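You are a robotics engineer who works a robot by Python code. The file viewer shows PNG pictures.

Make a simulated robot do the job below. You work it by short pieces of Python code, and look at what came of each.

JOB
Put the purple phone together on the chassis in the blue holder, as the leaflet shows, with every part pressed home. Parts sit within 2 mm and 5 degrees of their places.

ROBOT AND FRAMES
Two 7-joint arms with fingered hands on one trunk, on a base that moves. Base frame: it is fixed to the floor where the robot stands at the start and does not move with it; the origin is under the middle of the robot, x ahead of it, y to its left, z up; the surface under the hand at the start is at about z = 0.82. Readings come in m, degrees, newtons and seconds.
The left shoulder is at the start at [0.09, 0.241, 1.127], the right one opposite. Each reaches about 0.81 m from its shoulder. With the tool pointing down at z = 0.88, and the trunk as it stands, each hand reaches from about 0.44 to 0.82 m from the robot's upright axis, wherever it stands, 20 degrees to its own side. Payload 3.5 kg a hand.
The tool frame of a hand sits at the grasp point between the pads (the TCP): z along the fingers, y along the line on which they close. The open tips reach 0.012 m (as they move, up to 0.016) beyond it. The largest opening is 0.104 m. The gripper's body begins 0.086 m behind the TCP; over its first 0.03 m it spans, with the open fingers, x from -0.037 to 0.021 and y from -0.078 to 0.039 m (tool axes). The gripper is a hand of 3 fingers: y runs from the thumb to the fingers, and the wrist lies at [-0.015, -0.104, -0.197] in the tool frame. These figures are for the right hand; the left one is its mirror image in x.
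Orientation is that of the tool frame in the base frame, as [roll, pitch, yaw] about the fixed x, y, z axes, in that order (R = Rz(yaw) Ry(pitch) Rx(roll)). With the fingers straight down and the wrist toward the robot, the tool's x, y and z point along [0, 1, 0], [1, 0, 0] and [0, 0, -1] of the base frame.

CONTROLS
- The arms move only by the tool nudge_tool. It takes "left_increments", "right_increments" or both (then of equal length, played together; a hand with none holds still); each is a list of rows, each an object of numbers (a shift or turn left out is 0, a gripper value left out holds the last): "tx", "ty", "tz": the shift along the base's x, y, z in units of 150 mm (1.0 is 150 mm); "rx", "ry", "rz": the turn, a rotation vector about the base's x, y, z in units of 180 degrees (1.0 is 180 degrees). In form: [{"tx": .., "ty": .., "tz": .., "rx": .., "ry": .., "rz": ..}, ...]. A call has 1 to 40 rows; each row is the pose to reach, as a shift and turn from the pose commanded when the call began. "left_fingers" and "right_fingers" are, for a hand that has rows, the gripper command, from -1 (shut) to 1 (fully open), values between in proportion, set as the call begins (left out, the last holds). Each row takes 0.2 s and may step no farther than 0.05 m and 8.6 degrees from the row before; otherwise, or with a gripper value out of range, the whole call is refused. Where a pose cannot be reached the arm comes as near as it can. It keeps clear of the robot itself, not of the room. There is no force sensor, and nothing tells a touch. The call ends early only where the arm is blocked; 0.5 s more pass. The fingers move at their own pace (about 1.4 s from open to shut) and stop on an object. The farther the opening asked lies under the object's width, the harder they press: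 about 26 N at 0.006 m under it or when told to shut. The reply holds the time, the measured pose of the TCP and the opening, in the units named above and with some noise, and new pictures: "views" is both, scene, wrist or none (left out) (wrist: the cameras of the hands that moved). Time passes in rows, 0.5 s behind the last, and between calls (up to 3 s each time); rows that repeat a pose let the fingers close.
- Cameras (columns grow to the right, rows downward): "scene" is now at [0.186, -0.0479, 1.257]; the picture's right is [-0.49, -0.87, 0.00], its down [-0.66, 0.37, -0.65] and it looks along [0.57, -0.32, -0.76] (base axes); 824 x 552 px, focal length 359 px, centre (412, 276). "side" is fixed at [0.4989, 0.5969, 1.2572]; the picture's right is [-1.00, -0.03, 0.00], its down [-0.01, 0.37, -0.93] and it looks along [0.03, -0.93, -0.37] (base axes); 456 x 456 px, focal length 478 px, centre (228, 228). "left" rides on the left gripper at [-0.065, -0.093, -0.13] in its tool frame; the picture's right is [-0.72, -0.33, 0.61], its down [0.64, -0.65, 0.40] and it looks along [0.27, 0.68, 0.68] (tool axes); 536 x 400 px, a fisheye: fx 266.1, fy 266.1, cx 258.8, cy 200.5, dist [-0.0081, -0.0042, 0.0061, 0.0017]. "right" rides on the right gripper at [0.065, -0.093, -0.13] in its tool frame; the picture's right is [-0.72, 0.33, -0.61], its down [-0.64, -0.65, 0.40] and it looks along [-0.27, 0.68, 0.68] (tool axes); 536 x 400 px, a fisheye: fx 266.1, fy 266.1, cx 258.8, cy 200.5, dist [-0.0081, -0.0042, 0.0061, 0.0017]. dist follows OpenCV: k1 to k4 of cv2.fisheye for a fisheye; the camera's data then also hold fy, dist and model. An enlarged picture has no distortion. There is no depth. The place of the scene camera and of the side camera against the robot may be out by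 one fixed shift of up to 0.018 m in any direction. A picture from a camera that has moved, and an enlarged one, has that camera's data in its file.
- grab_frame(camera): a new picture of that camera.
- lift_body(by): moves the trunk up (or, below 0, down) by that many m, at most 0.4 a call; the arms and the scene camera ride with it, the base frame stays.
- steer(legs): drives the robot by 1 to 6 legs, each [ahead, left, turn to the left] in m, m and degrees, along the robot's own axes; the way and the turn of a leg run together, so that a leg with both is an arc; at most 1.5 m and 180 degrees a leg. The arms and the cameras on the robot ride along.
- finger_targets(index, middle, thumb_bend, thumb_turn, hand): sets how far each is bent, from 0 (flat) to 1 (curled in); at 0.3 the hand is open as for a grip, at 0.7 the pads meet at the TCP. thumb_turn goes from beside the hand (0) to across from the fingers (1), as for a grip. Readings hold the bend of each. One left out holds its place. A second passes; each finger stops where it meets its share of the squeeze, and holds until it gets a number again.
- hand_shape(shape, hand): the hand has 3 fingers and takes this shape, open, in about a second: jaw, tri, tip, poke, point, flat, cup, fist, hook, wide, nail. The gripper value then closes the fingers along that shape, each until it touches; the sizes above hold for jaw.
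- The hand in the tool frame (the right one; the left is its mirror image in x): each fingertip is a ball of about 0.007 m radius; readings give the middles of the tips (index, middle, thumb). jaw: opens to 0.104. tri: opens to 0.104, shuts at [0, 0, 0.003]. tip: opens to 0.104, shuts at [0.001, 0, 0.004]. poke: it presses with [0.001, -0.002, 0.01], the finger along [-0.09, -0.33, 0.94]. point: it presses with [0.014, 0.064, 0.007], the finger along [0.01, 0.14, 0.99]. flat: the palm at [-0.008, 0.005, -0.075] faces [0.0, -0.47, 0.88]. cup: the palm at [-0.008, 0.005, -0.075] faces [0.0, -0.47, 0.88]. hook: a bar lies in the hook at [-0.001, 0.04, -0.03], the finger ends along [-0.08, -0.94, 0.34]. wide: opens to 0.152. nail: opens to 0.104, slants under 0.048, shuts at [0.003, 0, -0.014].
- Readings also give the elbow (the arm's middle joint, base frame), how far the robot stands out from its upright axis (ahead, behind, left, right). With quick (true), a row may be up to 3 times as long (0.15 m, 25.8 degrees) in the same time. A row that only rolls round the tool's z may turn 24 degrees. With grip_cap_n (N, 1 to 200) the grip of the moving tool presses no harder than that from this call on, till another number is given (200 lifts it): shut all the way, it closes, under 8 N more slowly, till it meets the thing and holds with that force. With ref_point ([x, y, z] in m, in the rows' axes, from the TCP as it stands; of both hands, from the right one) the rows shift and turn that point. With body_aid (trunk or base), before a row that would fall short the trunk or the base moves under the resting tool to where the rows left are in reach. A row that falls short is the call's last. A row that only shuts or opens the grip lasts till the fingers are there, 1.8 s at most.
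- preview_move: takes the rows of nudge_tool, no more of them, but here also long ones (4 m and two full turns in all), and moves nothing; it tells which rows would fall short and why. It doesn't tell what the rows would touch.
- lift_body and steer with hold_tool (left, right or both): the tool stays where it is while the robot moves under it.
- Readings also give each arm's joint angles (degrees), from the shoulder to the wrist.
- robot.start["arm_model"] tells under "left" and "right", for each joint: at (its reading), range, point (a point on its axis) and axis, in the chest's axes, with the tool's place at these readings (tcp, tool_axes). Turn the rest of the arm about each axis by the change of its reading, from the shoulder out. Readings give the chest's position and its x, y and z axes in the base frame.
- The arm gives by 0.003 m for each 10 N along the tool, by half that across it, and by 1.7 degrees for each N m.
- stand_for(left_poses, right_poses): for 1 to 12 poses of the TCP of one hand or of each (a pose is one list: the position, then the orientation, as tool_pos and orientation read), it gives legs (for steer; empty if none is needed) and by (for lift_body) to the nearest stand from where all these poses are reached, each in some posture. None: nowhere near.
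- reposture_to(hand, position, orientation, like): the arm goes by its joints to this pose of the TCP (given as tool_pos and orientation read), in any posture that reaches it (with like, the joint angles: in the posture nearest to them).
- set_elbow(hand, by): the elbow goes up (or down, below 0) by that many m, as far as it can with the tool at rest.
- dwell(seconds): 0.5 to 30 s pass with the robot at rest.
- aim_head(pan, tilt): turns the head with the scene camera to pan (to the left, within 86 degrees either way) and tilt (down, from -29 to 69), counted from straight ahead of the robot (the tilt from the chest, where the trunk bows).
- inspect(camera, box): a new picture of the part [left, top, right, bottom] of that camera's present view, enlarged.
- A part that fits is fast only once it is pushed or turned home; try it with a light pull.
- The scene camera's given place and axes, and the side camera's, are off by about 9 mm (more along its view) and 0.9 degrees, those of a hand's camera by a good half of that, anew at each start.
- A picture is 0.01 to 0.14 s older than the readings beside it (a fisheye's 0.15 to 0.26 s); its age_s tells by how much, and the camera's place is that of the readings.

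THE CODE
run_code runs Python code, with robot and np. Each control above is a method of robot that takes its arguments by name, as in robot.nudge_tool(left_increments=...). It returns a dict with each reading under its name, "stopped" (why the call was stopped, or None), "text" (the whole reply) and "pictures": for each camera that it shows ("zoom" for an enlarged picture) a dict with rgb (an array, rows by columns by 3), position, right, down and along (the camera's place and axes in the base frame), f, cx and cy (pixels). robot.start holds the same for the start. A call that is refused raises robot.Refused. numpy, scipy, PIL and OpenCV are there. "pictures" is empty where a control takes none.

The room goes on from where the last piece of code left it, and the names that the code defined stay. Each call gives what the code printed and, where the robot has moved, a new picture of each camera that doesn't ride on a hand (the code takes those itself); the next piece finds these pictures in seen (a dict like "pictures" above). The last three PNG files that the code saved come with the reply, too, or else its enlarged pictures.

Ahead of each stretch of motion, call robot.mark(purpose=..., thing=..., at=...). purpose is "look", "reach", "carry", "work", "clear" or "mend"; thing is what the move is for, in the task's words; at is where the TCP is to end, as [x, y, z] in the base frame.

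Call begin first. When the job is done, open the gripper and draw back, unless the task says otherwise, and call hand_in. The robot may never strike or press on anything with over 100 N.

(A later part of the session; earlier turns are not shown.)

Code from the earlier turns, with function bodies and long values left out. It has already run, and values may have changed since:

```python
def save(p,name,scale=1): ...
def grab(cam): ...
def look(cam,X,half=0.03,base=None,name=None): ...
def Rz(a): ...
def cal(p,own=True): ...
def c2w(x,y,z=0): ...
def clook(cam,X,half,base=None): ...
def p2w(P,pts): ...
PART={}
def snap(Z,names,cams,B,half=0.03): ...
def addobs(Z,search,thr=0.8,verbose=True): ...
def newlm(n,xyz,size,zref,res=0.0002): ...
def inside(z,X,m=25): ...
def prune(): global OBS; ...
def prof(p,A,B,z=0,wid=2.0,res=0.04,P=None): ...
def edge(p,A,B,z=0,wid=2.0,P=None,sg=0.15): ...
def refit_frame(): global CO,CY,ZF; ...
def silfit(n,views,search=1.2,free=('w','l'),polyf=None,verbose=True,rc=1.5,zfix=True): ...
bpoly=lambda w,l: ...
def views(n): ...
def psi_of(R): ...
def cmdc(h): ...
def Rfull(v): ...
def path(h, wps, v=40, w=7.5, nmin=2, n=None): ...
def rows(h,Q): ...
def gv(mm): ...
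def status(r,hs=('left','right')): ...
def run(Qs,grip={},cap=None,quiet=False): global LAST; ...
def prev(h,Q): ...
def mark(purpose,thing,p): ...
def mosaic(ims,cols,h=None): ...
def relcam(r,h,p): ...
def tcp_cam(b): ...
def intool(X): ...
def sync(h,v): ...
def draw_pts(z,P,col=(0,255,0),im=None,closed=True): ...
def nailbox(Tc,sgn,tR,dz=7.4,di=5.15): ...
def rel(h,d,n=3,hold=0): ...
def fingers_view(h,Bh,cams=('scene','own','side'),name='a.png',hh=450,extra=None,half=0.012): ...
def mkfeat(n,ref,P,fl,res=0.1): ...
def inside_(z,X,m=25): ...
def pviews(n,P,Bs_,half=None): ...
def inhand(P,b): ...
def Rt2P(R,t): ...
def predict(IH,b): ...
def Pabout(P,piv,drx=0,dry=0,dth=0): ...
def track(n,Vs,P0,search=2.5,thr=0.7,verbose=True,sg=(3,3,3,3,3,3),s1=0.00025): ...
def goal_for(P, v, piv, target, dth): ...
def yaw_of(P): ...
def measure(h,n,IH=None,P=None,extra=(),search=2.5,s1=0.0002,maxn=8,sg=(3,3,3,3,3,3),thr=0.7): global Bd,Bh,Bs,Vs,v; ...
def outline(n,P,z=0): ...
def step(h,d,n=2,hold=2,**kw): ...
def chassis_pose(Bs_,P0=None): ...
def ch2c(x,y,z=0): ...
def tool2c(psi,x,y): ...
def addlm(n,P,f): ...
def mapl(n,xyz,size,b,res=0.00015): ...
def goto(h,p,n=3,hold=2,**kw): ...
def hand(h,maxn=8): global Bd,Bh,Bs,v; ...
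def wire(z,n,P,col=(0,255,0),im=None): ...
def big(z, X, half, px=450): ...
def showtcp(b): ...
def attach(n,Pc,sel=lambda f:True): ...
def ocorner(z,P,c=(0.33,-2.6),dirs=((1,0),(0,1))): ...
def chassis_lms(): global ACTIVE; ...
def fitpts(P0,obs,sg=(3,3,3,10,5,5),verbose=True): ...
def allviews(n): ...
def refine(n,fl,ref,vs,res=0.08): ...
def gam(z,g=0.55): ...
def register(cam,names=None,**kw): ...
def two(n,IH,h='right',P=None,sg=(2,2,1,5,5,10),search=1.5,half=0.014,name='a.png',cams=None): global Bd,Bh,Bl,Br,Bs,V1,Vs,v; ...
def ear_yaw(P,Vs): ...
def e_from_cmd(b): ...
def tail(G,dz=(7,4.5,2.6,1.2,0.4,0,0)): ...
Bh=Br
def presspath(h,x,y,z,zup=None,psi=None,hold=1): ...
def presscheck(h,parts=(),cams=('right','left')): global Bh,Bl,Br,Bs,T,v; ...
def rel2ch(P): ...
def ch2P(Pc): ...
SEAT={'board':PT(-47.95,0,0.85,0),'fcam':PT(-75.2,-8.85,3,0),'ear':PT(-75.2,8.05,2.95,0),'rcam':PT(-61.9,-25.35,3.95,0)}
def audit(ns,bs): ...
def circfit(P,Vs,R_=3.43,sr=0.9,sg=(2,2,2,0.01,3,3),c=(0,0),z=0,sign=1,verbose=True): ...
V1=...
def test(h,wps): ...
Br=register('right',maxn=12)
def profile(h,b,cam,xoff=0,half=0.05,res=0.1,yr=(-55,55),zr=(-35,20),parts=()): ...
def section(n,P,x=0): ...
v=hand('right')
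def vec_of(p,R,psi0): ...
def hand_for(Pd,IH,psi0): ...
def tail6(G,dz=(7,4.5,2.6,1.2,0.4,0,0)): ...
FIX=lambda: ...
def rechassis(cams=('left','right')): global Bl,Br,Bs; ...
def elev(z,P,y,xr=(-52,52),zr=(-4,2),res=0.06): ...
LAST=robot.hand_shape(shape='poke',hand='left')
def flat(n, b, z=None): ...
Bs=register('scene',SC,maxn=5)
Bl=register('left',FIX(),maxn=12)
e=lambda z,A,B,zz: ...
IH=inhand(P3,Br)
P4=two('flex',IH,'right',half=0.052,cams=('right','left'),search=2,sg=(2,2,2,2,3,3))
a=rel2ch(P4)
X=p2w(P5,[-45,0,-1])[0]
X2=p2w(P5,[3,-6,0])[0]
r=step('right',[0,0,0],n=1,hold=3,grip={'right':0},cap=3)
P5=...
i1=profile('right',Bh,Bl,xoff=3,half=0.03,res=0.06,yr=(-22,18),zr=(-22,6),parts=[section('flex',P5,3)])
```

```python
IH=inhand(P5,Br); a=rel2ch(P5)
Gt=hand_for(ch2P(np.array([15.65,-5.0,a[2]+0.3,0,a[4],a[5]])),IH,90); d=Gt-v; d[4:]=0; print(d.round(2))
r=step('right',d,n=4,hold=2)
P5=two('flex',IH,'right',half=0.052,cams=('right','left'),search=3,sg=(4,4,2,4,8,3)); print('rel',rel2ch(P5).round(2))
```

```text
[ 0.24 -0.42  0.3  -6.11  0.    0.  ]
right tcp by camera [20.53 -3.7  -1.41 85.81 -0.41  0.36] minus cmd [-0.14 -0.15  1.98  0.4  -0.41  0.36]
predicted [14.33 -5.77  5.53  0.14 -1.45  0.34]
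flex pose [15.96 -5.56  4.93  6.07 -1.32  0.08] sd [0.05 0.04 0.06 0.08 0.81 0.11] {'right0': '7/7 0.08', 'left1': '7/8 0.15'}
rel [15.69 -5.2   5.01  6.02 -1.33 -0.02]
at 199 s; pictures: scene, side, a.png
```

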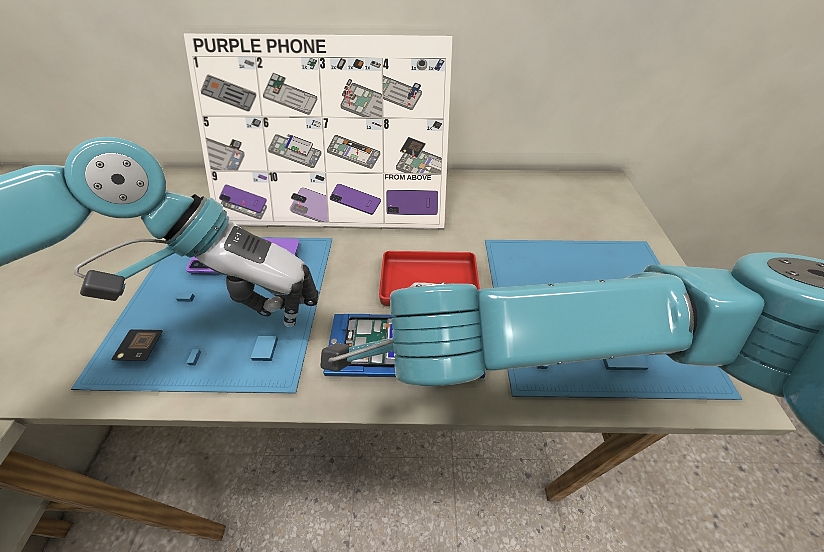

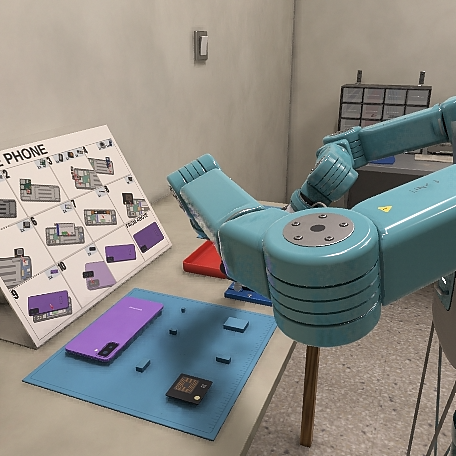

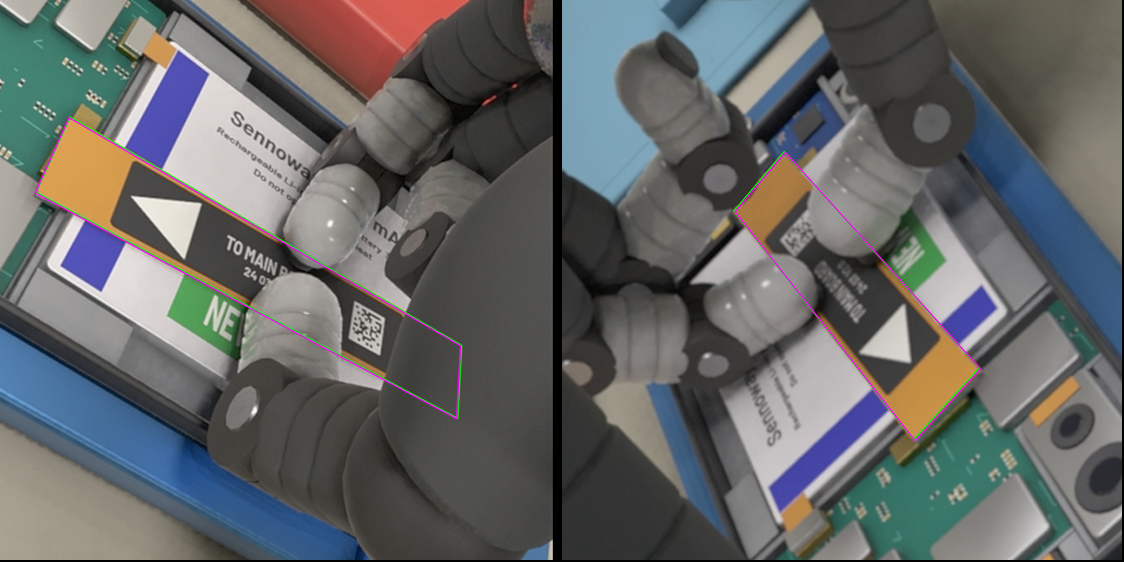

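```python
status(LAST,['right'])
i1=profile('right',Bh,Bl,xoff=3,half=0.03,res=0.06,yr=(-22,18),zr=(-22,6),parts=[section('flex',P5,3)])
X=p2w(P5,[-45,0,-1])[0]; X2=p2w(P5,[3,0,0])[0]; X3=p2w(P5,[45,0,-1])[0]
ims=[i1,gam(big(clook('right',X2,0.018,Br),X2,0.016,467),0.7),gam(big(clook('right',X,0.018,Br),X,0.014,467),0.7),gam(big(clook('left',X,0.018,Bl),X,0.014,467),0.7),gam(big(clook('left',X3,0.018,Bl),X3,0.014,467),0.7),gam(big(clook('scene',X,0.018,Bs),X,0.014,467),0.7)]
save(mosaic(ims,3),'a.png')
```

```text
right tcp [18.5 -5.5 -3.2] psi 86.0 cmd [20.7 -3.6 -3.4 85.4  0.   0. ] w 5.8 tips [[4.5, 8.3, -14.3], [-8.2, -2.0, -53.7], [3.4, -12.3, -15.9]] bend [0.75, 0.97, 0.5, 1.0] q [80.0, 14.0, -90.0, 114.0, 33.0, -101.0, 99.0]
t 198.9 stopped None chest [0.0861, -0.1277, 1.1309]
at 199 s; pictures: a.png
```

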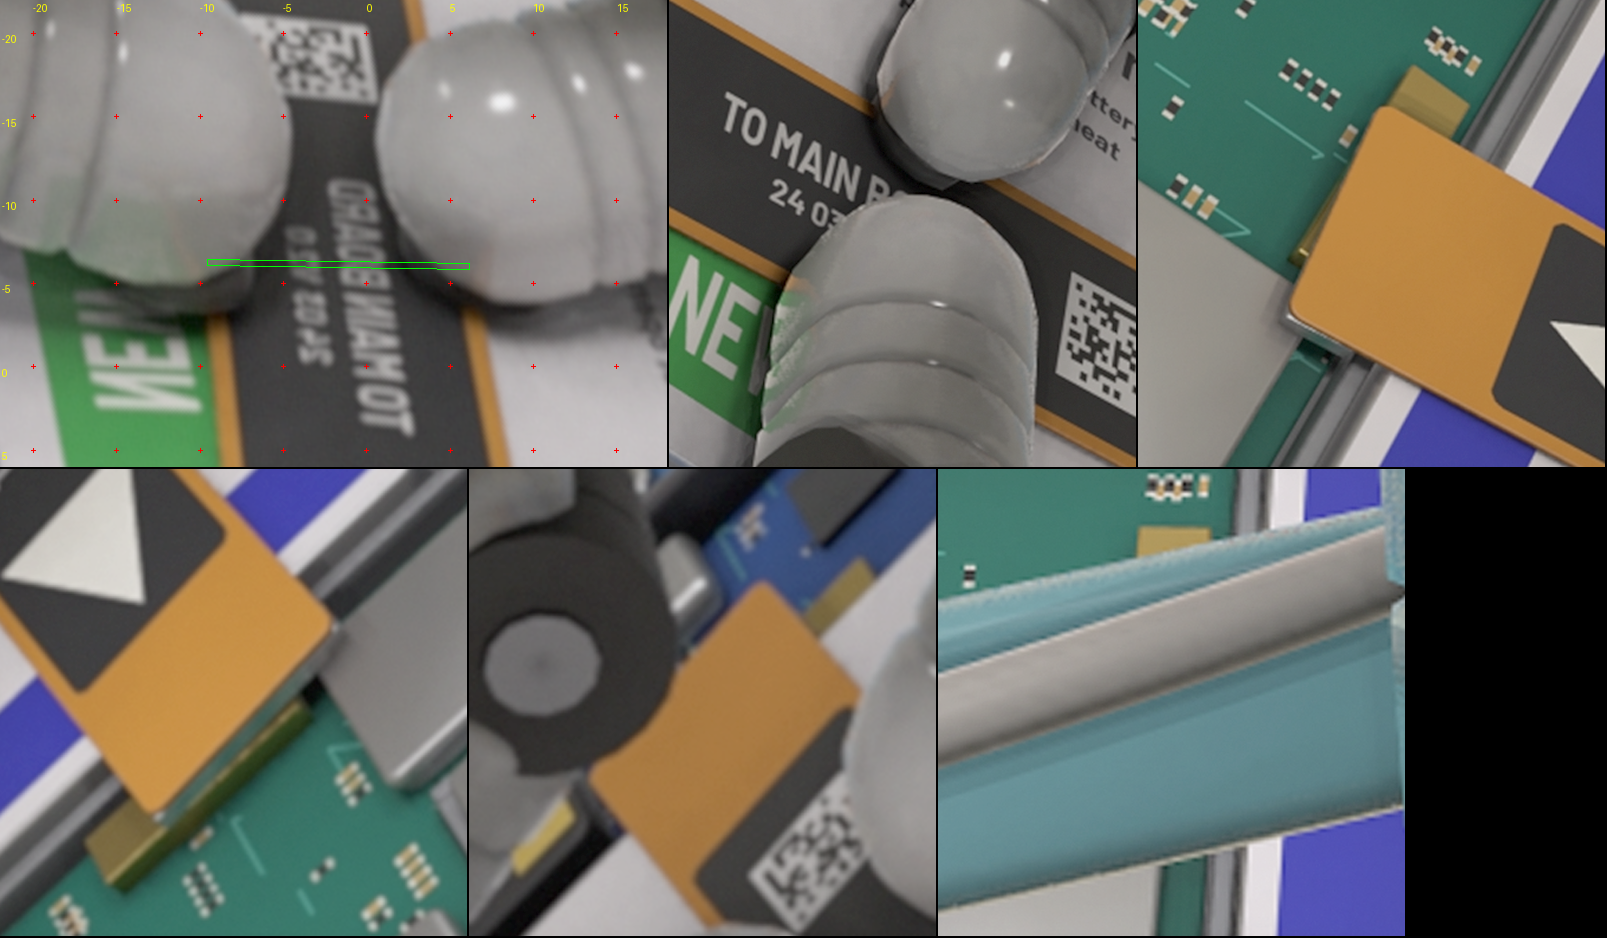

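```python
r=step('right',[0,0,3],n=1,hold=1)
c=cmdc('right'); G=np.array([20.0,-2.9,-4.8,93.5,0,0])
Q=np.array([np.r_[c[:2]+(G[:2]-c[:2])*a,z,c[3]+(G[3]-c[3])*a,0,0] for a,z in ((0.4,0),(0.85,0),(1,-0.5),(1,-2),(1,-3.6),(1,-4.6),(1,-4.8),(1,-4.8))])
r=run({'right':Q},{'right':21},cap=200)
P5=two('flex',IH,'right',P=P5,half=0.052,cams=('right','left'),search=3,sg=(4,4,2,4,8,3)); print('rel',rel2ch(P5).round(2))
i1=profile('right',Bh,Bl,xoff=3,half=0.03,res=0.06,yr=(-26,22),zr=(-22,6),parts=[section('flex',P5,3)])
save(mosaic([wire(V1[0],'flex',P5),i1],3),'a.png')
```

```text
right tcp [21.3 -2.7 -4.2] psi 93.8 cmd [20.  -2.9 -4.8 93.5  0.   0. ] w 21.9 tips [[3.4, 17.9, -14.9], [-9.0, -4.1, -46.8], [2.0, -19.1, -15.4]] bend [0.72, 0.93, 0.5, 1.0] q [81.0, 18.0, -91.0, 116.0, 33.0, -94.0, 93.0]
t 201.6 stopped None chest [0.086, -0.1277, 1.131]
right NOT registered ['ch_28', 'ch_10']
right tcp by camera [21.21 -2.47 -1.48 93.67 -0.26  0.33] minus cmd [ 1.21  0.43  3.32  0.17 -0.26  0.33]
flex pose [15.95 -5.57  4.94  6.11 -0.84  0.16] sd [0.04 0.04 0.05 0.08 0.74 0.09] {'right0': '8/8 0.08', 'left1': '9/11 0.17'}
rel [15.68 -5.22  5.03  6.06 -0.85  0.06]
at 202 s; pictures: scene, side, a.png
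```

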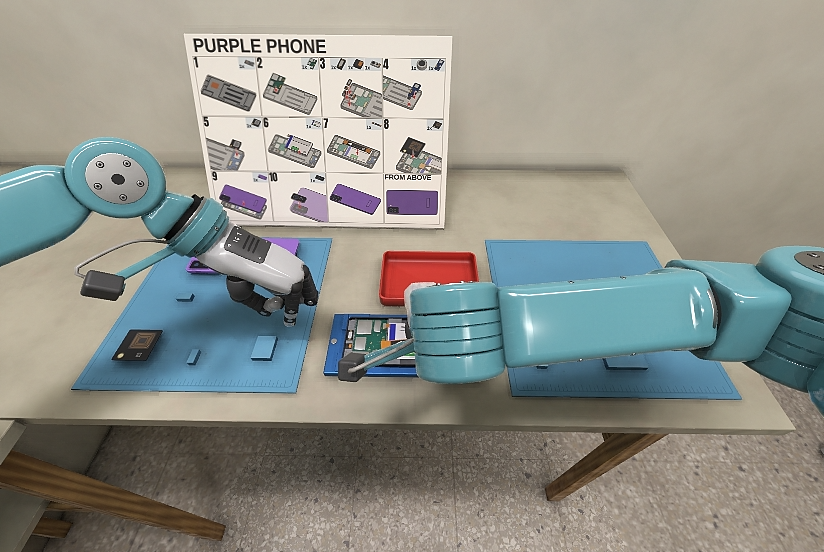

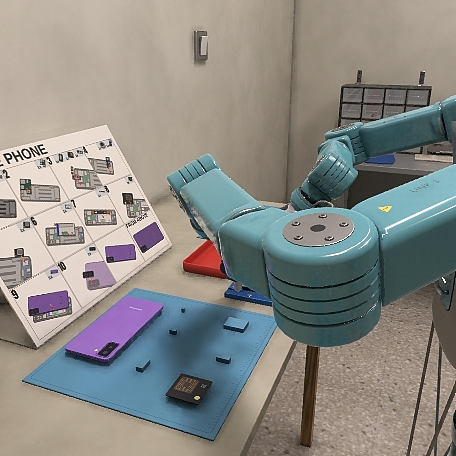

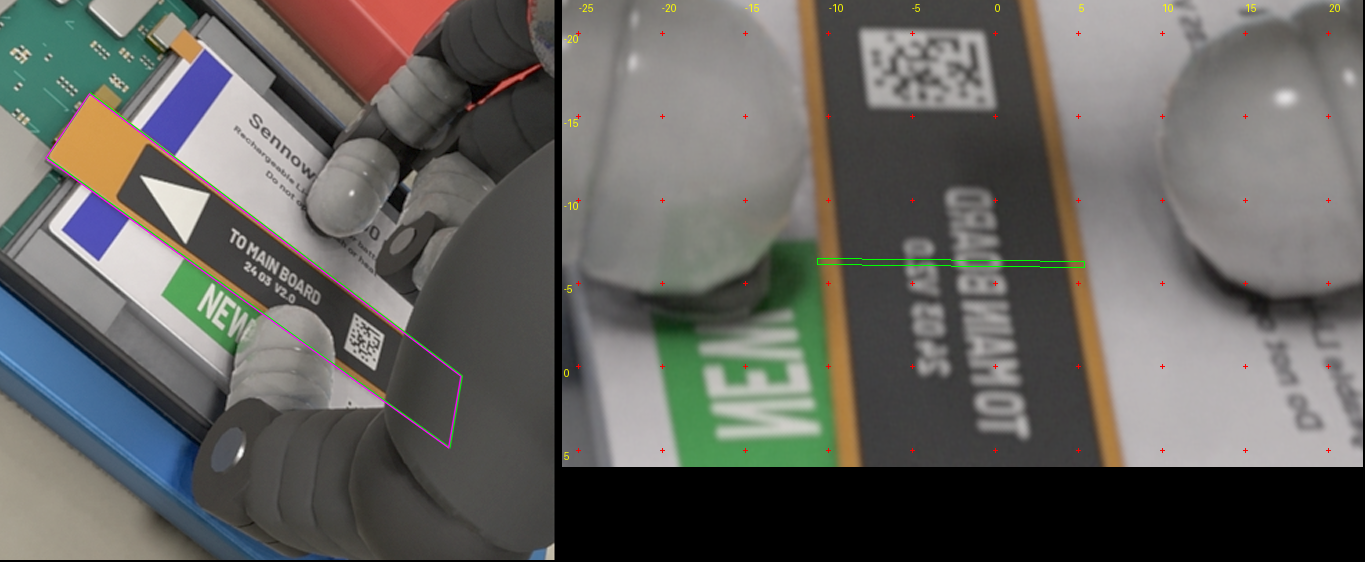

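```python
r=step('right',[0,0,0],n=1,hold=3,grip={'right':0},cap=4); status(r,['right'])
P5=two('flex',IH,'right',P=P5,half=0.052,cams=('right','left'),search=4,sg=(4,4,2,4,8,3)); print('rel',rel2ch(P5).round(2))
i1=profile('right',Bh,Bl,xoff=3,half=0.03,res=0.06,yr=(-26,22),zr=(-22,6),parts=[section('flex',P5,3)])
save(mosaic([wire(V1[0],'flex',P5),i1],3),'a.png')
```

```text
right tcp [21.2 -1.5 -2.6] psi 93.8 cmd [20.  -2.9 -4.8 93.5  0.   0. ] w 12.2 tips [[2.8, 10.4, -13.6], [-9.2, -4.0, -49.2], [1.8, -16.1, -15.4]] bend [0.75, 0.94, 0.5, 1.0] q [81.0, 18.0, -91.0, 116.0, 33.0, -94.0, 93.0]
t 203.0 stopped None chest [0.0863, -0.1277, 1.1309]
pose changed
pose changed
pose changed
pose changed
pose changed
pose changed
pose changed
pose changed
pose changed
pose changed
pose changed
pose changed
pose changed
pose changed
pose changed
pose changed
pose changed
pose changed
pose changed
pose changed
pose changed
pose changed
left NOT registered []
Traceback (most recent call last):
  File "code65", line 44, in robust
    s=solve([ob[i] for i in sub]); r=np.linalg.norm(resid(s.x,ob),axis=1)*1000; c=np.minimum(r/0.12,3.5)@np.minimum(r/0.12,3.5)+np.sum(((s.x-e0)/sp)**2)
  File "code65", line 40, in solve
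    def solve(ob): return least_squares(lambda e:np.r_[(resid(e,ob)/0.0001).ravel(),(e-e0)/sp],e0,x_scale=0.001)
                          ~~~~~~~~~~~~~^^^^^^^^^^^^^^^^^^^^^^^^^^^^^^^^^^^^^^^^^^^^^^^^^^^^^^^^^^^^^^^^^^^^^^^^^
  File "code65", line 40, in <lambda>
    def solve(ob): return least_squares(lambda e:np.r_[(resid(e,ob)/0.0001).ravel(),(e-e0)/sp],e0,x_scale=0.001)
                                                        ~~~~~^^^^^^
  File "code65", line 39, in resid
    X=np.array([LM[o[1]]['X'] for o in ob]); D=np.array([o[2] for o in ob]); pos,R=apply(pos0,R0_,e); c=(X-pos)@R.T; return c-D*(c*D).sum(1,keepdims=True)
                                                                                                         ~^~~~
ValueError: operands could not be broadcast together with shapes (0,) (3,)
at 210 s; pictures: scene, side, 5017_zoom.png, 5018_zoom.png, 5019_zoom.png
```

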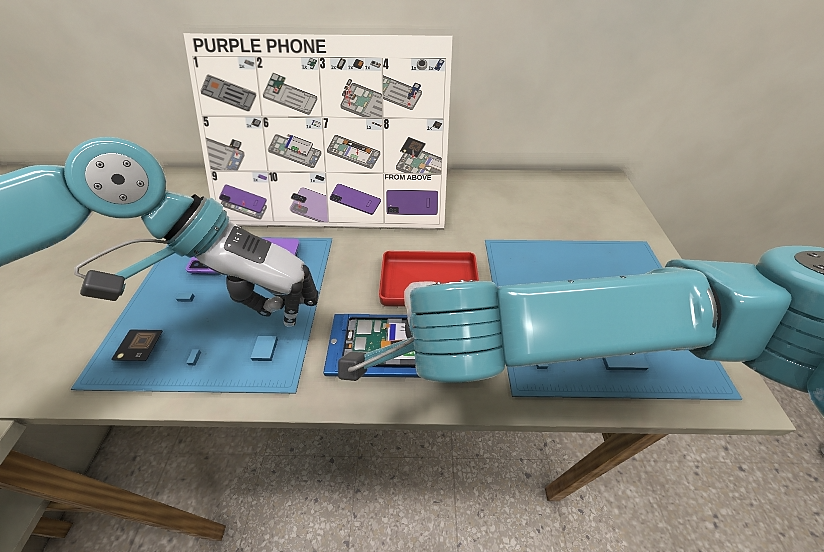

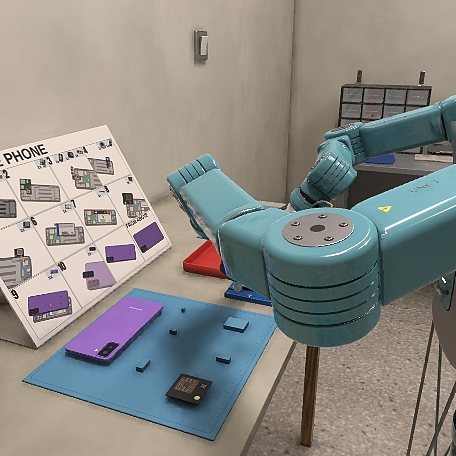

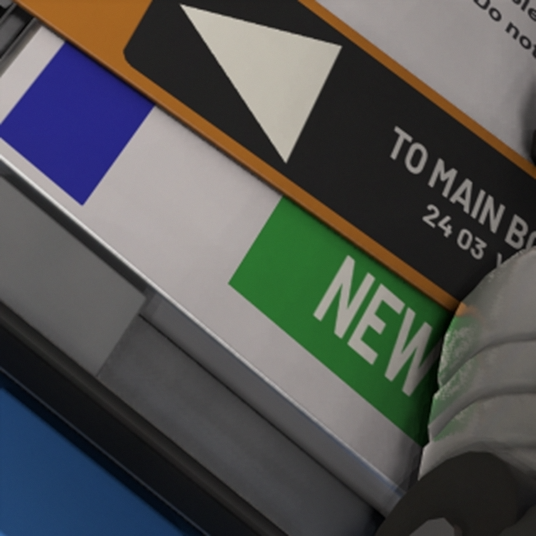

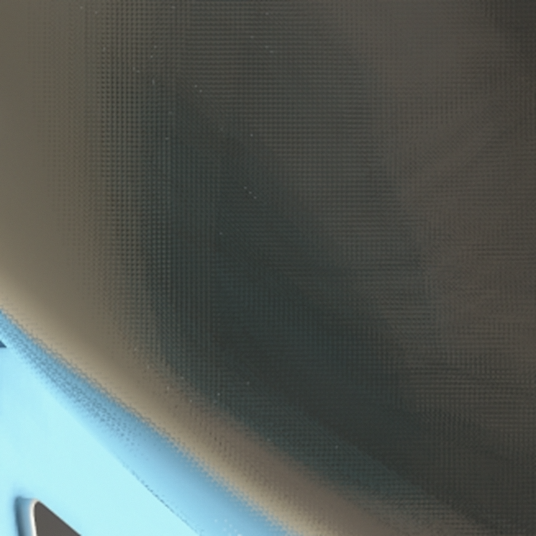

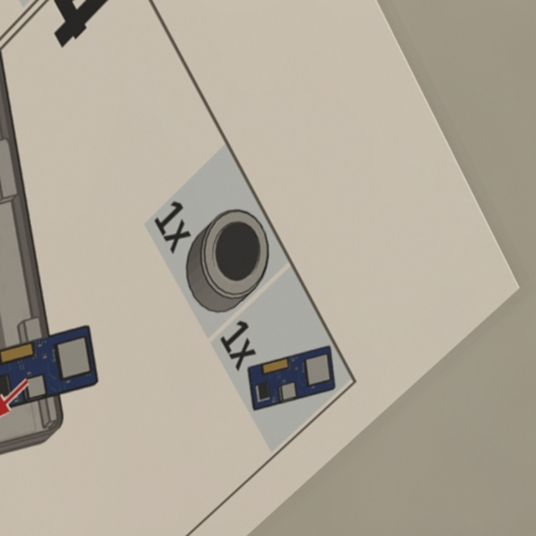

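```python
rr=robot.grab_frame(camera='right'); print(rr['text'][:600])
P5=two('flex',IH,'right',P=P5,half=0.052,cams=('right','left'),search=4,sg=(4,4,2,4,8,3)); print('rel',rel2ch(P5).round(2))
i1=profile('right',Bh,Bl,xoff=3,half=0.03,res=0.06,yr=(-26,22),zr=(-22,6),parts=[section('flex',P5,3)])
save(mosaic([wire(V1[0],'flex',P5),i1],3),'a.png')
```

```text
taken
Traceback (most recent call last):
  File "code65", line 44, in robust
    s=solve([ob[i] for i in sub]); r=np.linalg.norm(resid(s.x,ob),axis=1)*1000; c=np.minimum(r/0.12,3.5)@np.minimum(r/0.12,3.5)+np.sum(((s.x-e0)/sp)**2)
  File "code65", line 40, in solve
    def solve(ob): return least_squares(lambda e:np.r_[(resid(e,ob)/0.0001).ravel(),(e-e0)/sp],e0,x_scale=0.001)
                          ~~~~~~~~~~~~~^^^^^^^^^^^^^^^^^^^^^^^^^^^^^^^^^^^^^^^^^^^^^^^^^^^^^^^^^^^^^^^^^^^^^^^^^
  File "code65", line 40, in <lambda>
    def solve(ob): return least_squares(lambda e:np.r_[(resid(e,ob)/0.0001).ravel(),(e-e0)/sp],e0,x_scale=0.001)
                                                        ~~~~~^^^^^^
  File "code65", line 39, in resid
    X=np.array([LM[o[1]]['X'] for o in ob]); D=np.array([o[2] for o in ob]); pos,R=apply(pos0,R0_,e); c=(X-pos)@R.T; return c-D*(c*D).sum(1,keepdims=True)
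                                                                                                         ~^~~~
ValueError: operands could not be broadcast together with shapes (0,) (3,)
at 217 s; pictures: 5054_zoom.png, 5055_zoom.png, 5056_zoom.png
```

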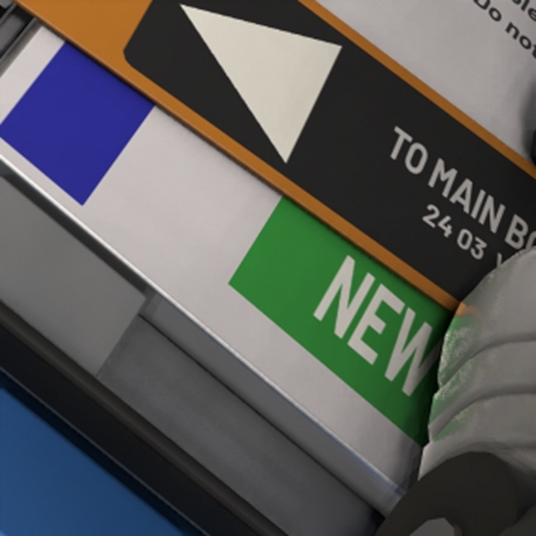

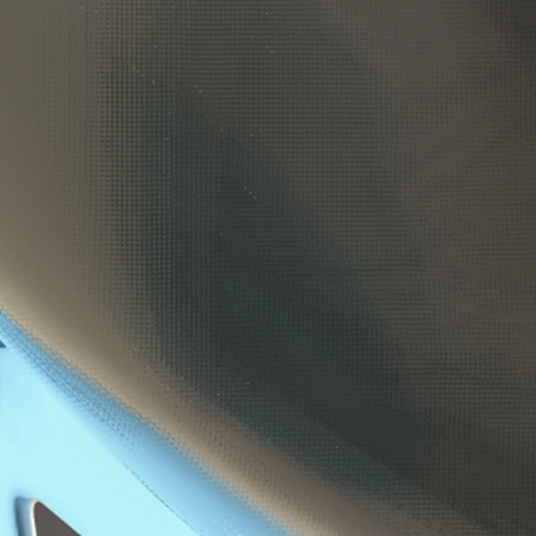

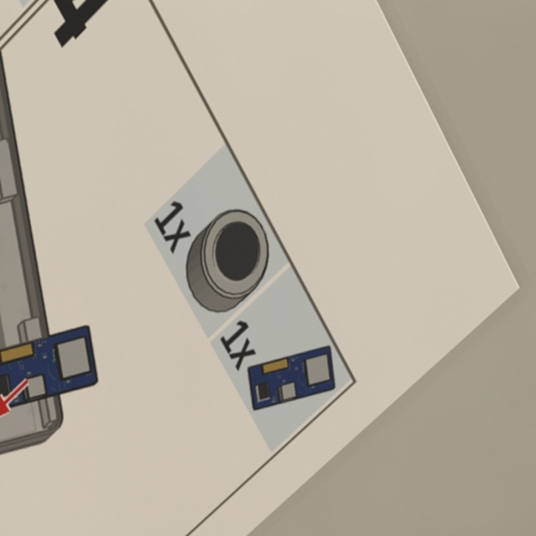

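```python
def single(cam,n,P0,X,half,search=4):
    z=cal(look(cam,X,half,cal(grab(cam))))
    keep=PART['chassis']['P'].copy()
    Pc_,ob=track('chassis',[z],keep,search=5,sg=(3,3,2,0.5,0.3,0.3),thr=0.75)
    PART['chassis']['P']=Pc_
    P,ob=track(n,[z],ch2P(P0),search=search,sg=(4,4,0.05,4,0.05,0.05)); a=rel2ch(P); PART['chassis']['P']=keep
    print('rel',a.round(2)); return a,z,P
a,z,Pz=single('right','flex',np.array([15.68,-5.2,5.0,5.5,0,0]),c2w(-10,-3,4),0.042)
save(wire(z,'flex',Pz),'a.png',2)
```

```text
chassis pose [-0.76 -2.76  0.25  0.02 -0.06  0.05] sd [0.02 0.13 0.17 0.09 0.15 0.14] {'right0': '14/14 0.03'}
flex pose [14.92 -7.95  5.23  6.16 -0.06  0.07] sd [0.04 0.06 0.05 0.12 0.05 0.05] {'right0': '8/8 0.08'}
rel [15.67 -5.2   4.99  6.15 -0.    0.01]
at 220 s; pictures: a.png
```

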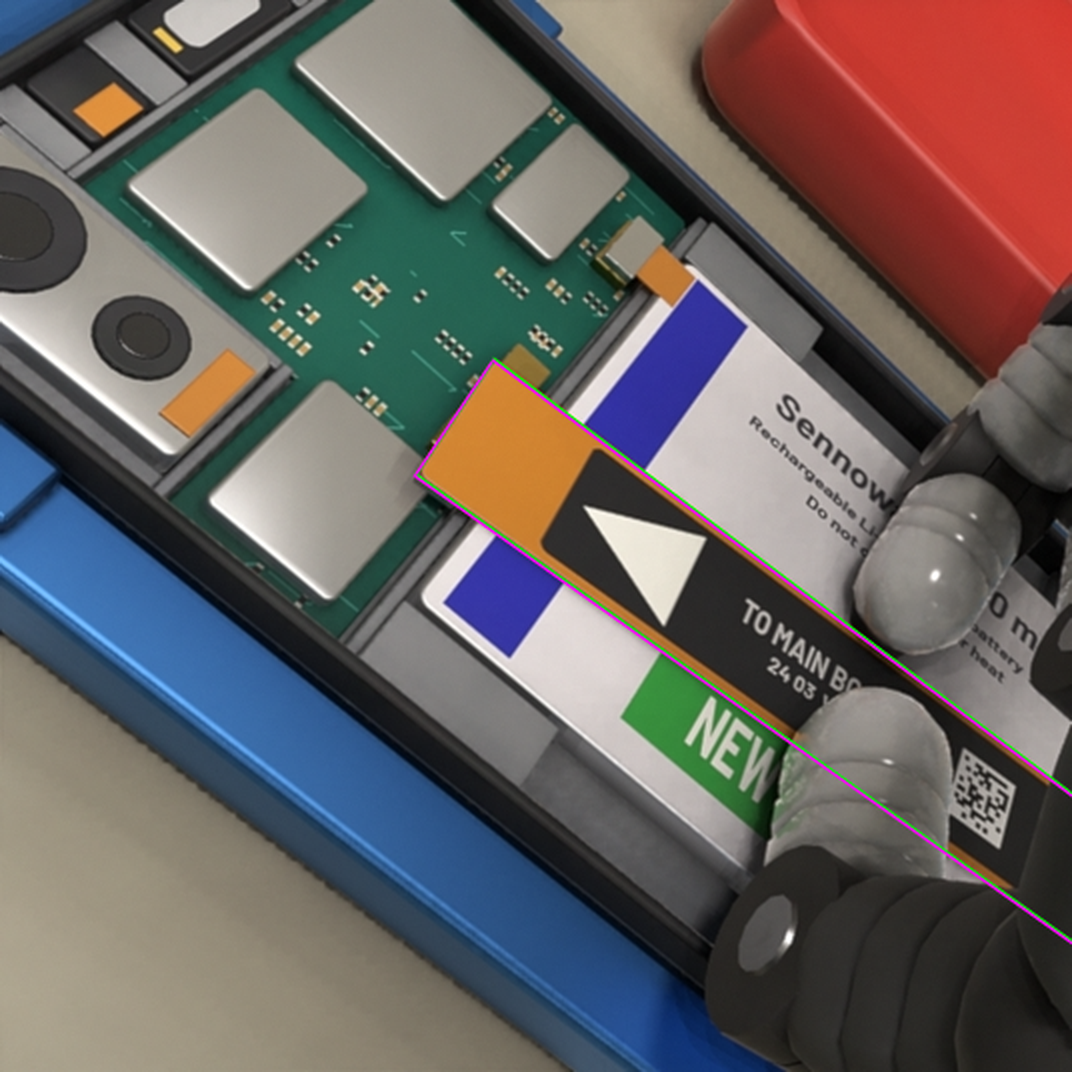

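```python
r=step('right',[0.28+0.7,-0.3,0,-6.1],n=5,hold=1); status(r,['right'])
a,z,Pz=single('right','flex',np.array([15.68,-5.2,5.0,2.5,0,0]),c2w(-10,-3,4),0.042)
save(wire(z,'flex',Pz),'a.png',2)
```

```text
right tcp [20.  -3.1 -3. ] psi 87.6 cmd [21.  -3.2 -4.8 87.4  0.   0. ] w 6.7 tips [[4.1, 6.1, -14.5], [-9.2, -2.5, -54.8], [2.5, -11.1, -16.5]] bend [0.76, 0.98, 0.5, 1.0] q [80.0, 15.0, -90.0, 114.0, 33.0, -99.0, 98.0]
t 223.2 stopped None chest [0.0861, -0.1277, 1.1309]
chassis pose [-1.97 -1.69  0.7   0.07 -0.    0.04] sd [0.03 0.12 0.17 0.09 0.15 0.15] {'right0': '13/14 0.03'}
flex pose [13.71 -6.87  5.69  6.22 -0.    0.05] sd [0.04 0.06 0.05 0.12 0.05 0.05] {'right0': '7/7 0.07'}
rel [15.67 -5.2   4.99  6.16 -0.    0.01]
at 223 s; pictures: scene, side, a.png
```

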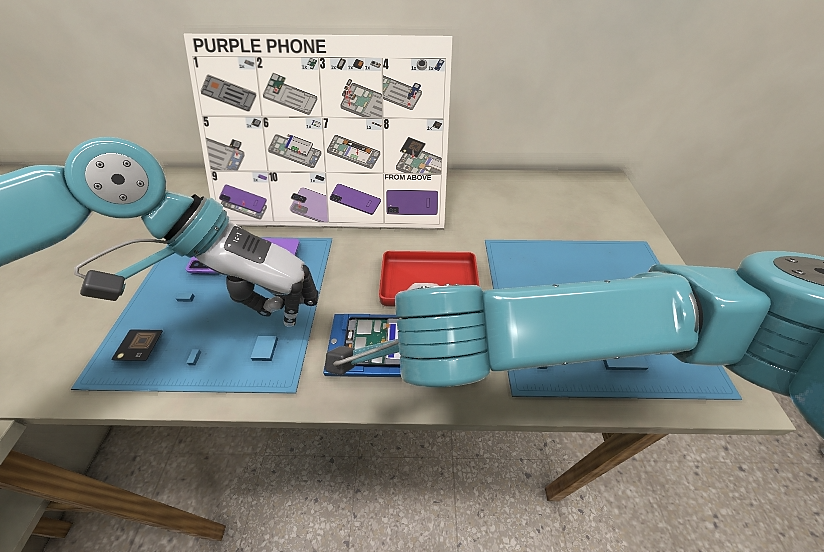

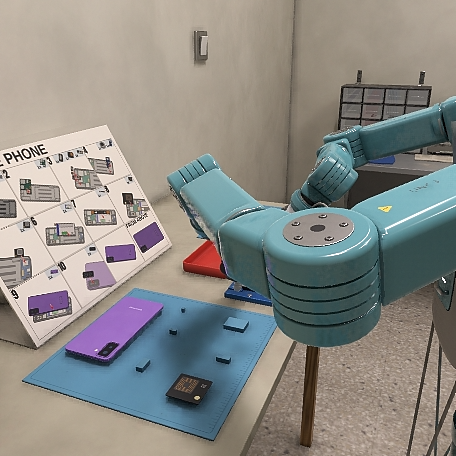

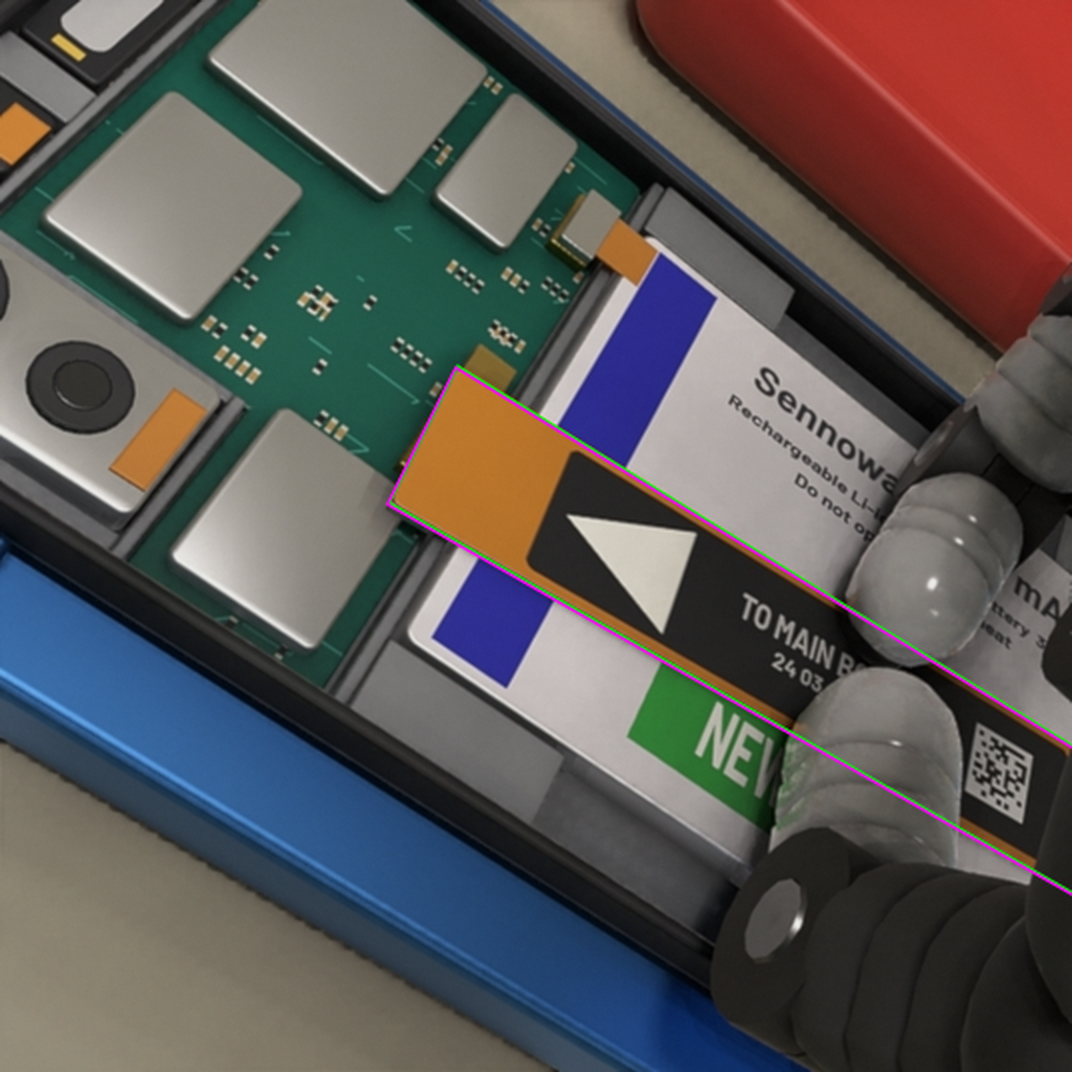

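```python
r=step('right',[0,0,4.5],n=2,hold=0)
c=cmdc('right'); G=np.array([-15.3,-6.3,-4.0,92,0,0])
Q=np.r_[path('right',[[10,-4,3,90],G+[0,0,5,0,0,0]],v=12),tail6(G,(3,1.5,0.4,0,0,0))]
r=run({'right':Q},{'right':22},cap=200)
P5=two('flex',IH,'right',P=ch2P(np.array([15.67,-5.2,5.0,6.15,0,0])),half=0.052,cams=('right','left'),search=3,sg=(4,4,2,4,8,3)); print('rel',rel2ch(P5).round(2))
xs_=-33.5
i1=profile('right',Bh,Bl,xoff=3,half=0.03,res=0.06,yr=(-26,22),zr=(-22,6),parts=[section('flex',P5,xs_)])
save(mosaic([wire(V1[0],'flex',P5),i1],3),'a.png')
```

```text
right tcp [-15.6  -6.7  -3.7] psi 92.1 cmd [-15.3  -6.3  -4.   92.    0.    0. ] w 21.5 tips [[1.8, 18.6, -14.3], [-9.1, -4.0, -46.7], [1.6, -19.2, -15.4]] bend [0.72, 0.93, 0.5, 1.0] q [81.0, 10.0, -91.0, 110.0, 33.0, -97.0, 95.0]
t 226.8 stopped None chest [0.086, -0.1276, 1.1312]
right tcp by camera [-14.5   -6.03  -1.49  92.05  -0.16   0.13] minus cmd [ 0.8   0.27  2.51  0.05 -0.16  0.13]
flex pose [16.08 -5.44  4.68  6.21  0.22  0.36] sd [0.07 0.05 0.07 0.1  0.72 0.12] {'right0': '5/5 0.10', 'left1': '8/8 0.15'}
rel [15.81 -5.08  4.76  6.16  0.21  0.26]
at 227 s; pictures: scene, side, a.png
```

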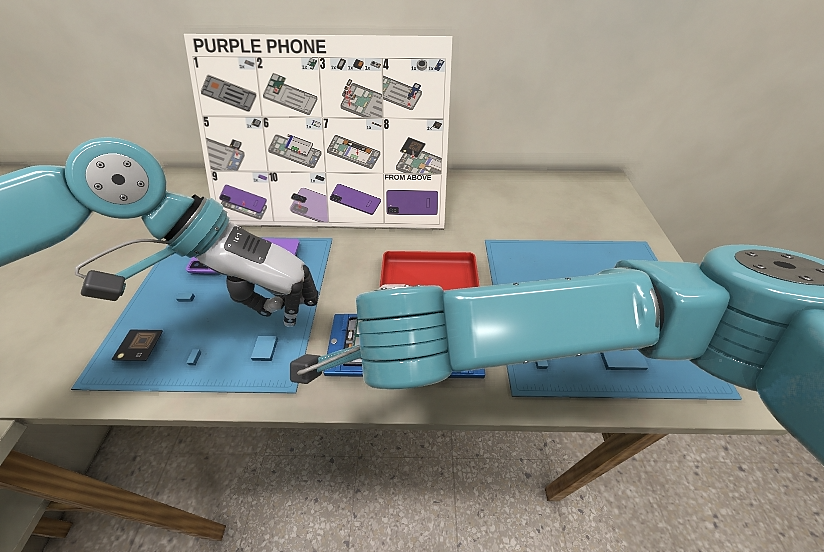

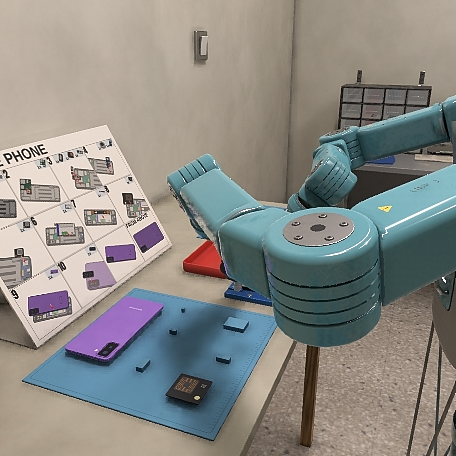

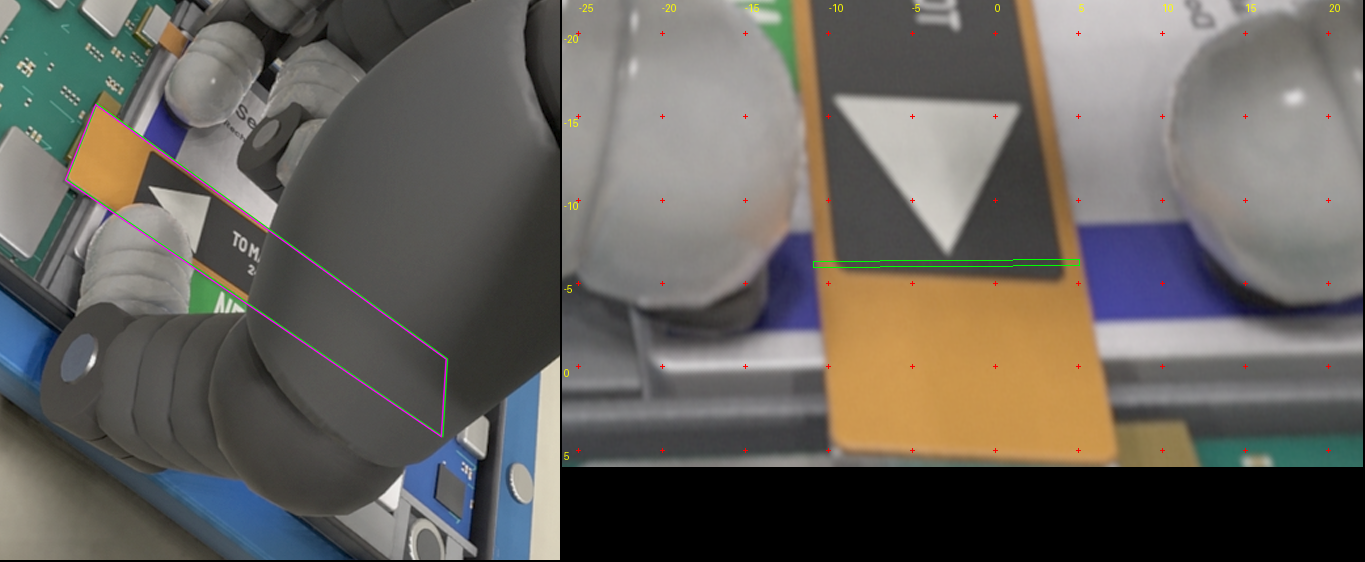

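```python
r=step('right',[0,5.8,0],n=5,hold=2)
v=showtcp(register('right',maxn=10))
a,z,Pz=single('right','flex',np.array([15.68,-3.9,5.0,4.5,0,0]),c2w(-16,-3,4),0.04)
save(wire(z,'flex',Pz),'a.png',2)
```

```text
right reg n 6 of 19 med 0.03 max 0.07 e [-0.11 -0.01 -0.11] [0.5 0.2 1.2] 
right tcp by camera [-14.88  -1.91  -2.04  92.12  -0.24   0.16] minus cmd [ 0.42 -1.41  1.96  0.12 -0.24  0.16]
chassis pose [0.17 0.43 0.08 0.08 0.02 0.07] sd [0.08 0.21 0.27 0.14 0.23 0.2 ] {'right0': '10/10 0.02'}
flex pose [15.83 -4.7   5.06  6.28  0.03  0.07] sd [0.06 0.13 0.05 0.31 0.05 0.05] {'right0': '3/3 0.03'}
rel [15.65 -5.15  5.    6.2  -0.    0.  ]
at 228 s; pictures: scene, side, a.png
```

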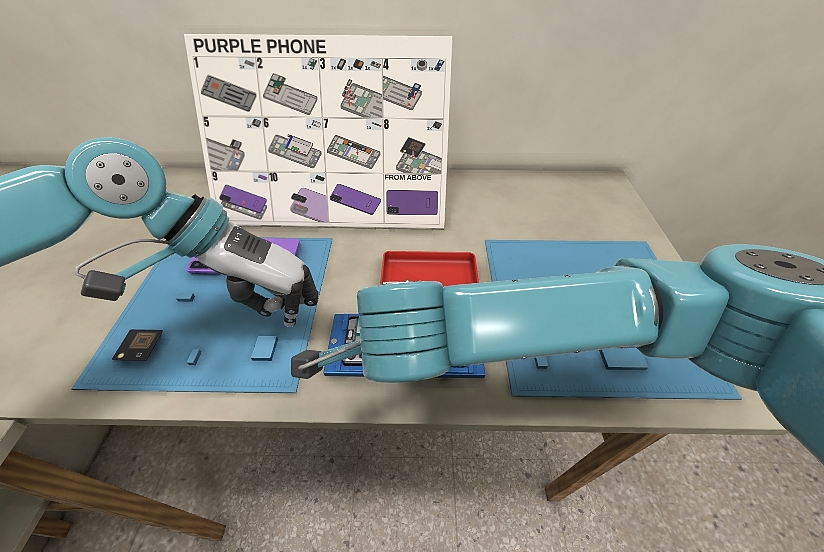

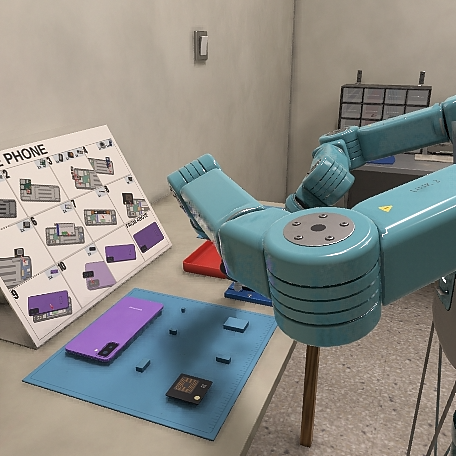

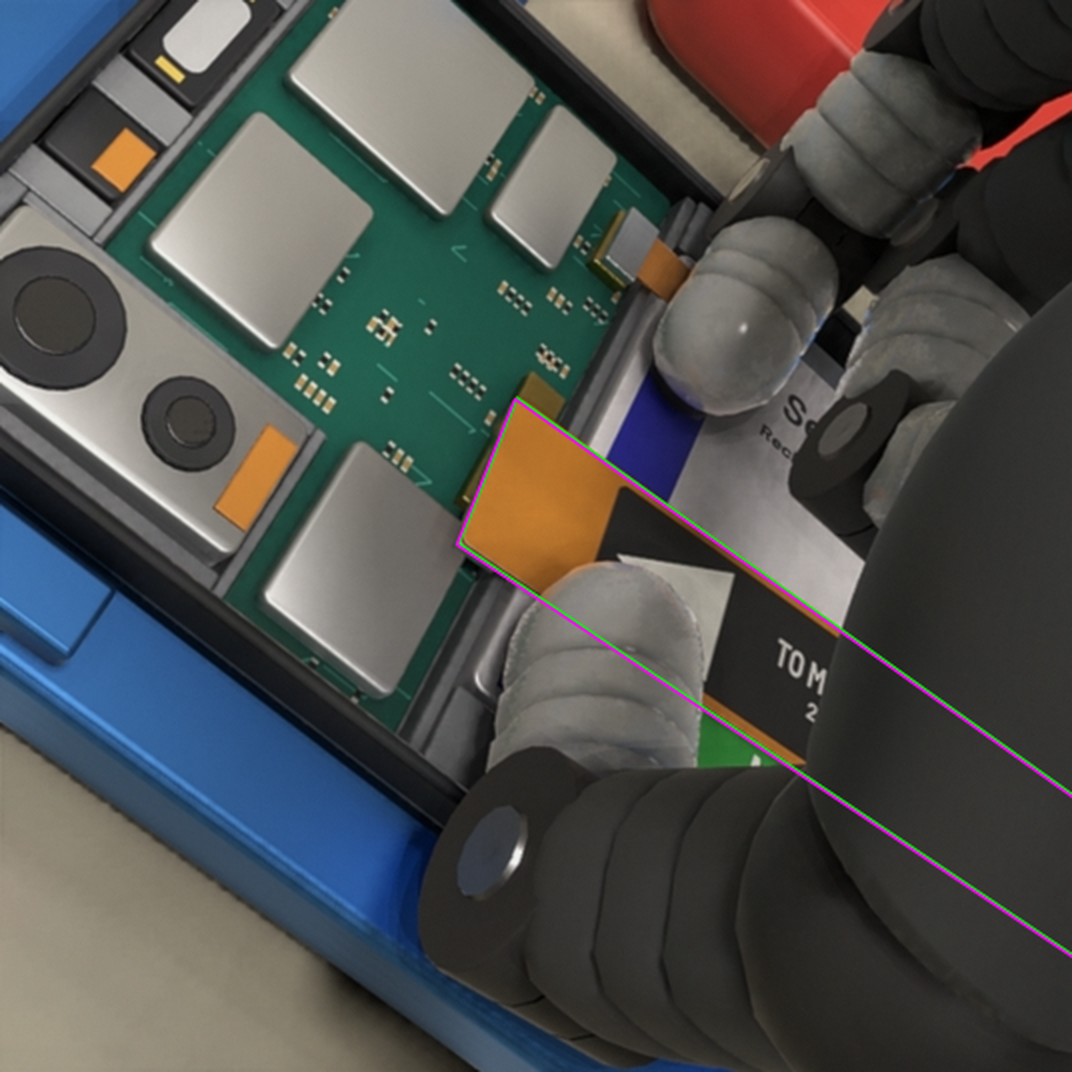

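```python
status(LAST,['right'])
bs=rechassis(('left','right')); Pc=chassis_pose(bs); chassis_lms()
P5=two('flex',IH,'right',P=ch2P(np.array([15.67,-5.2,5.0,6.15,0,0])),half=0.052,cams=('right','left'),search=3,sg=(4,4,2,4,8,3)); print('rel',rel2ch(P5).round(2))
i1=profile('right',Bh,Bl,xoff=3,half=0.022,res=0.05,yr=(-26,16),zr=(-16,8),parts=[section('flex',P5,xs_)])
X=p2w(P5,[-46,-2,-1.5])[0]
save(mosaic([i1,gam(big(clook('left',X,0.014,Bl),X,0.012,480),0.7),gam(big(clook('right',X,0.014,Br),X,0.012,480),0.7)],3),'a.png')
```

```text
right tcp [-15.4  -3.7  -2.9] psi 92.1 cmd [-15.3  -0.5  -4.   92.    0.    0. ] w 21.9 tips [[1.8, 18.6, -14.3], [-9.1, -4.0, -46.7], [1.6, -19.2, -15.4]] bend [0.72, 0.93, 0.5, 1.0] q [81.0, 10.0, -91.0, 109.0, 33.0, -96.0, 95.0]
t 228.3 stopped None chest [0.0858, -0.1275, 1.1312]
left reg n 11 of 22 med 0.08 max 0.18 e [-0.   -0.03 -0.01] [-2.  -0.5  0.4] 
right reg n 9 of 11 med 0.08 max 0.26 e [-0.11 -0.05 -0.11] [0.8 0.3 1. ] 
chassis pose [ 0.2   0.35 -0.04 -0.03 -0.    0.09] sd [0.05 0.03 0.03 0.02 0.02 0.02] {'left0': '9/9 0.04', 'left1': '6/6 0.08'}
chassis pose [ 0.36  0.5  -0.04  0.03 -0.    0.09] sd [0.03 0.04 0.03 0.03 0.02 0.02] {'right0': '11/11 0.04', 'right1': '3/3 0.07'}
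chassis pose [ 0.32  0.41 -0.05 -0.02 -0.    0.09] sd [0.03 0.02 0.02 0.02 0.02 0.02] {'left0': '8/8 0.10', 'left1': '7/7 0.11', 'right2': '11/11 0.06', 'right3': '3/3 0.16'}
right tcp by camera [-14.74  -1.95  -1.96  92.15  -0.25   0.19] minus cmd [ 0.56 -1.45  2.04  0.15 -0.25  0.19]
flex pose [16.18 -4.61  4.71  6.    2.48 -0.08] sd [0.09 0.05 0.07 0.11 1.33 0.15] {'right0': '3/3 0.09', 'left1': '8/8 0.08'}
rel [15.86 -5.02  4.78  6.02  2.47 -0.17]
at 228 s; pictures: a.png
```

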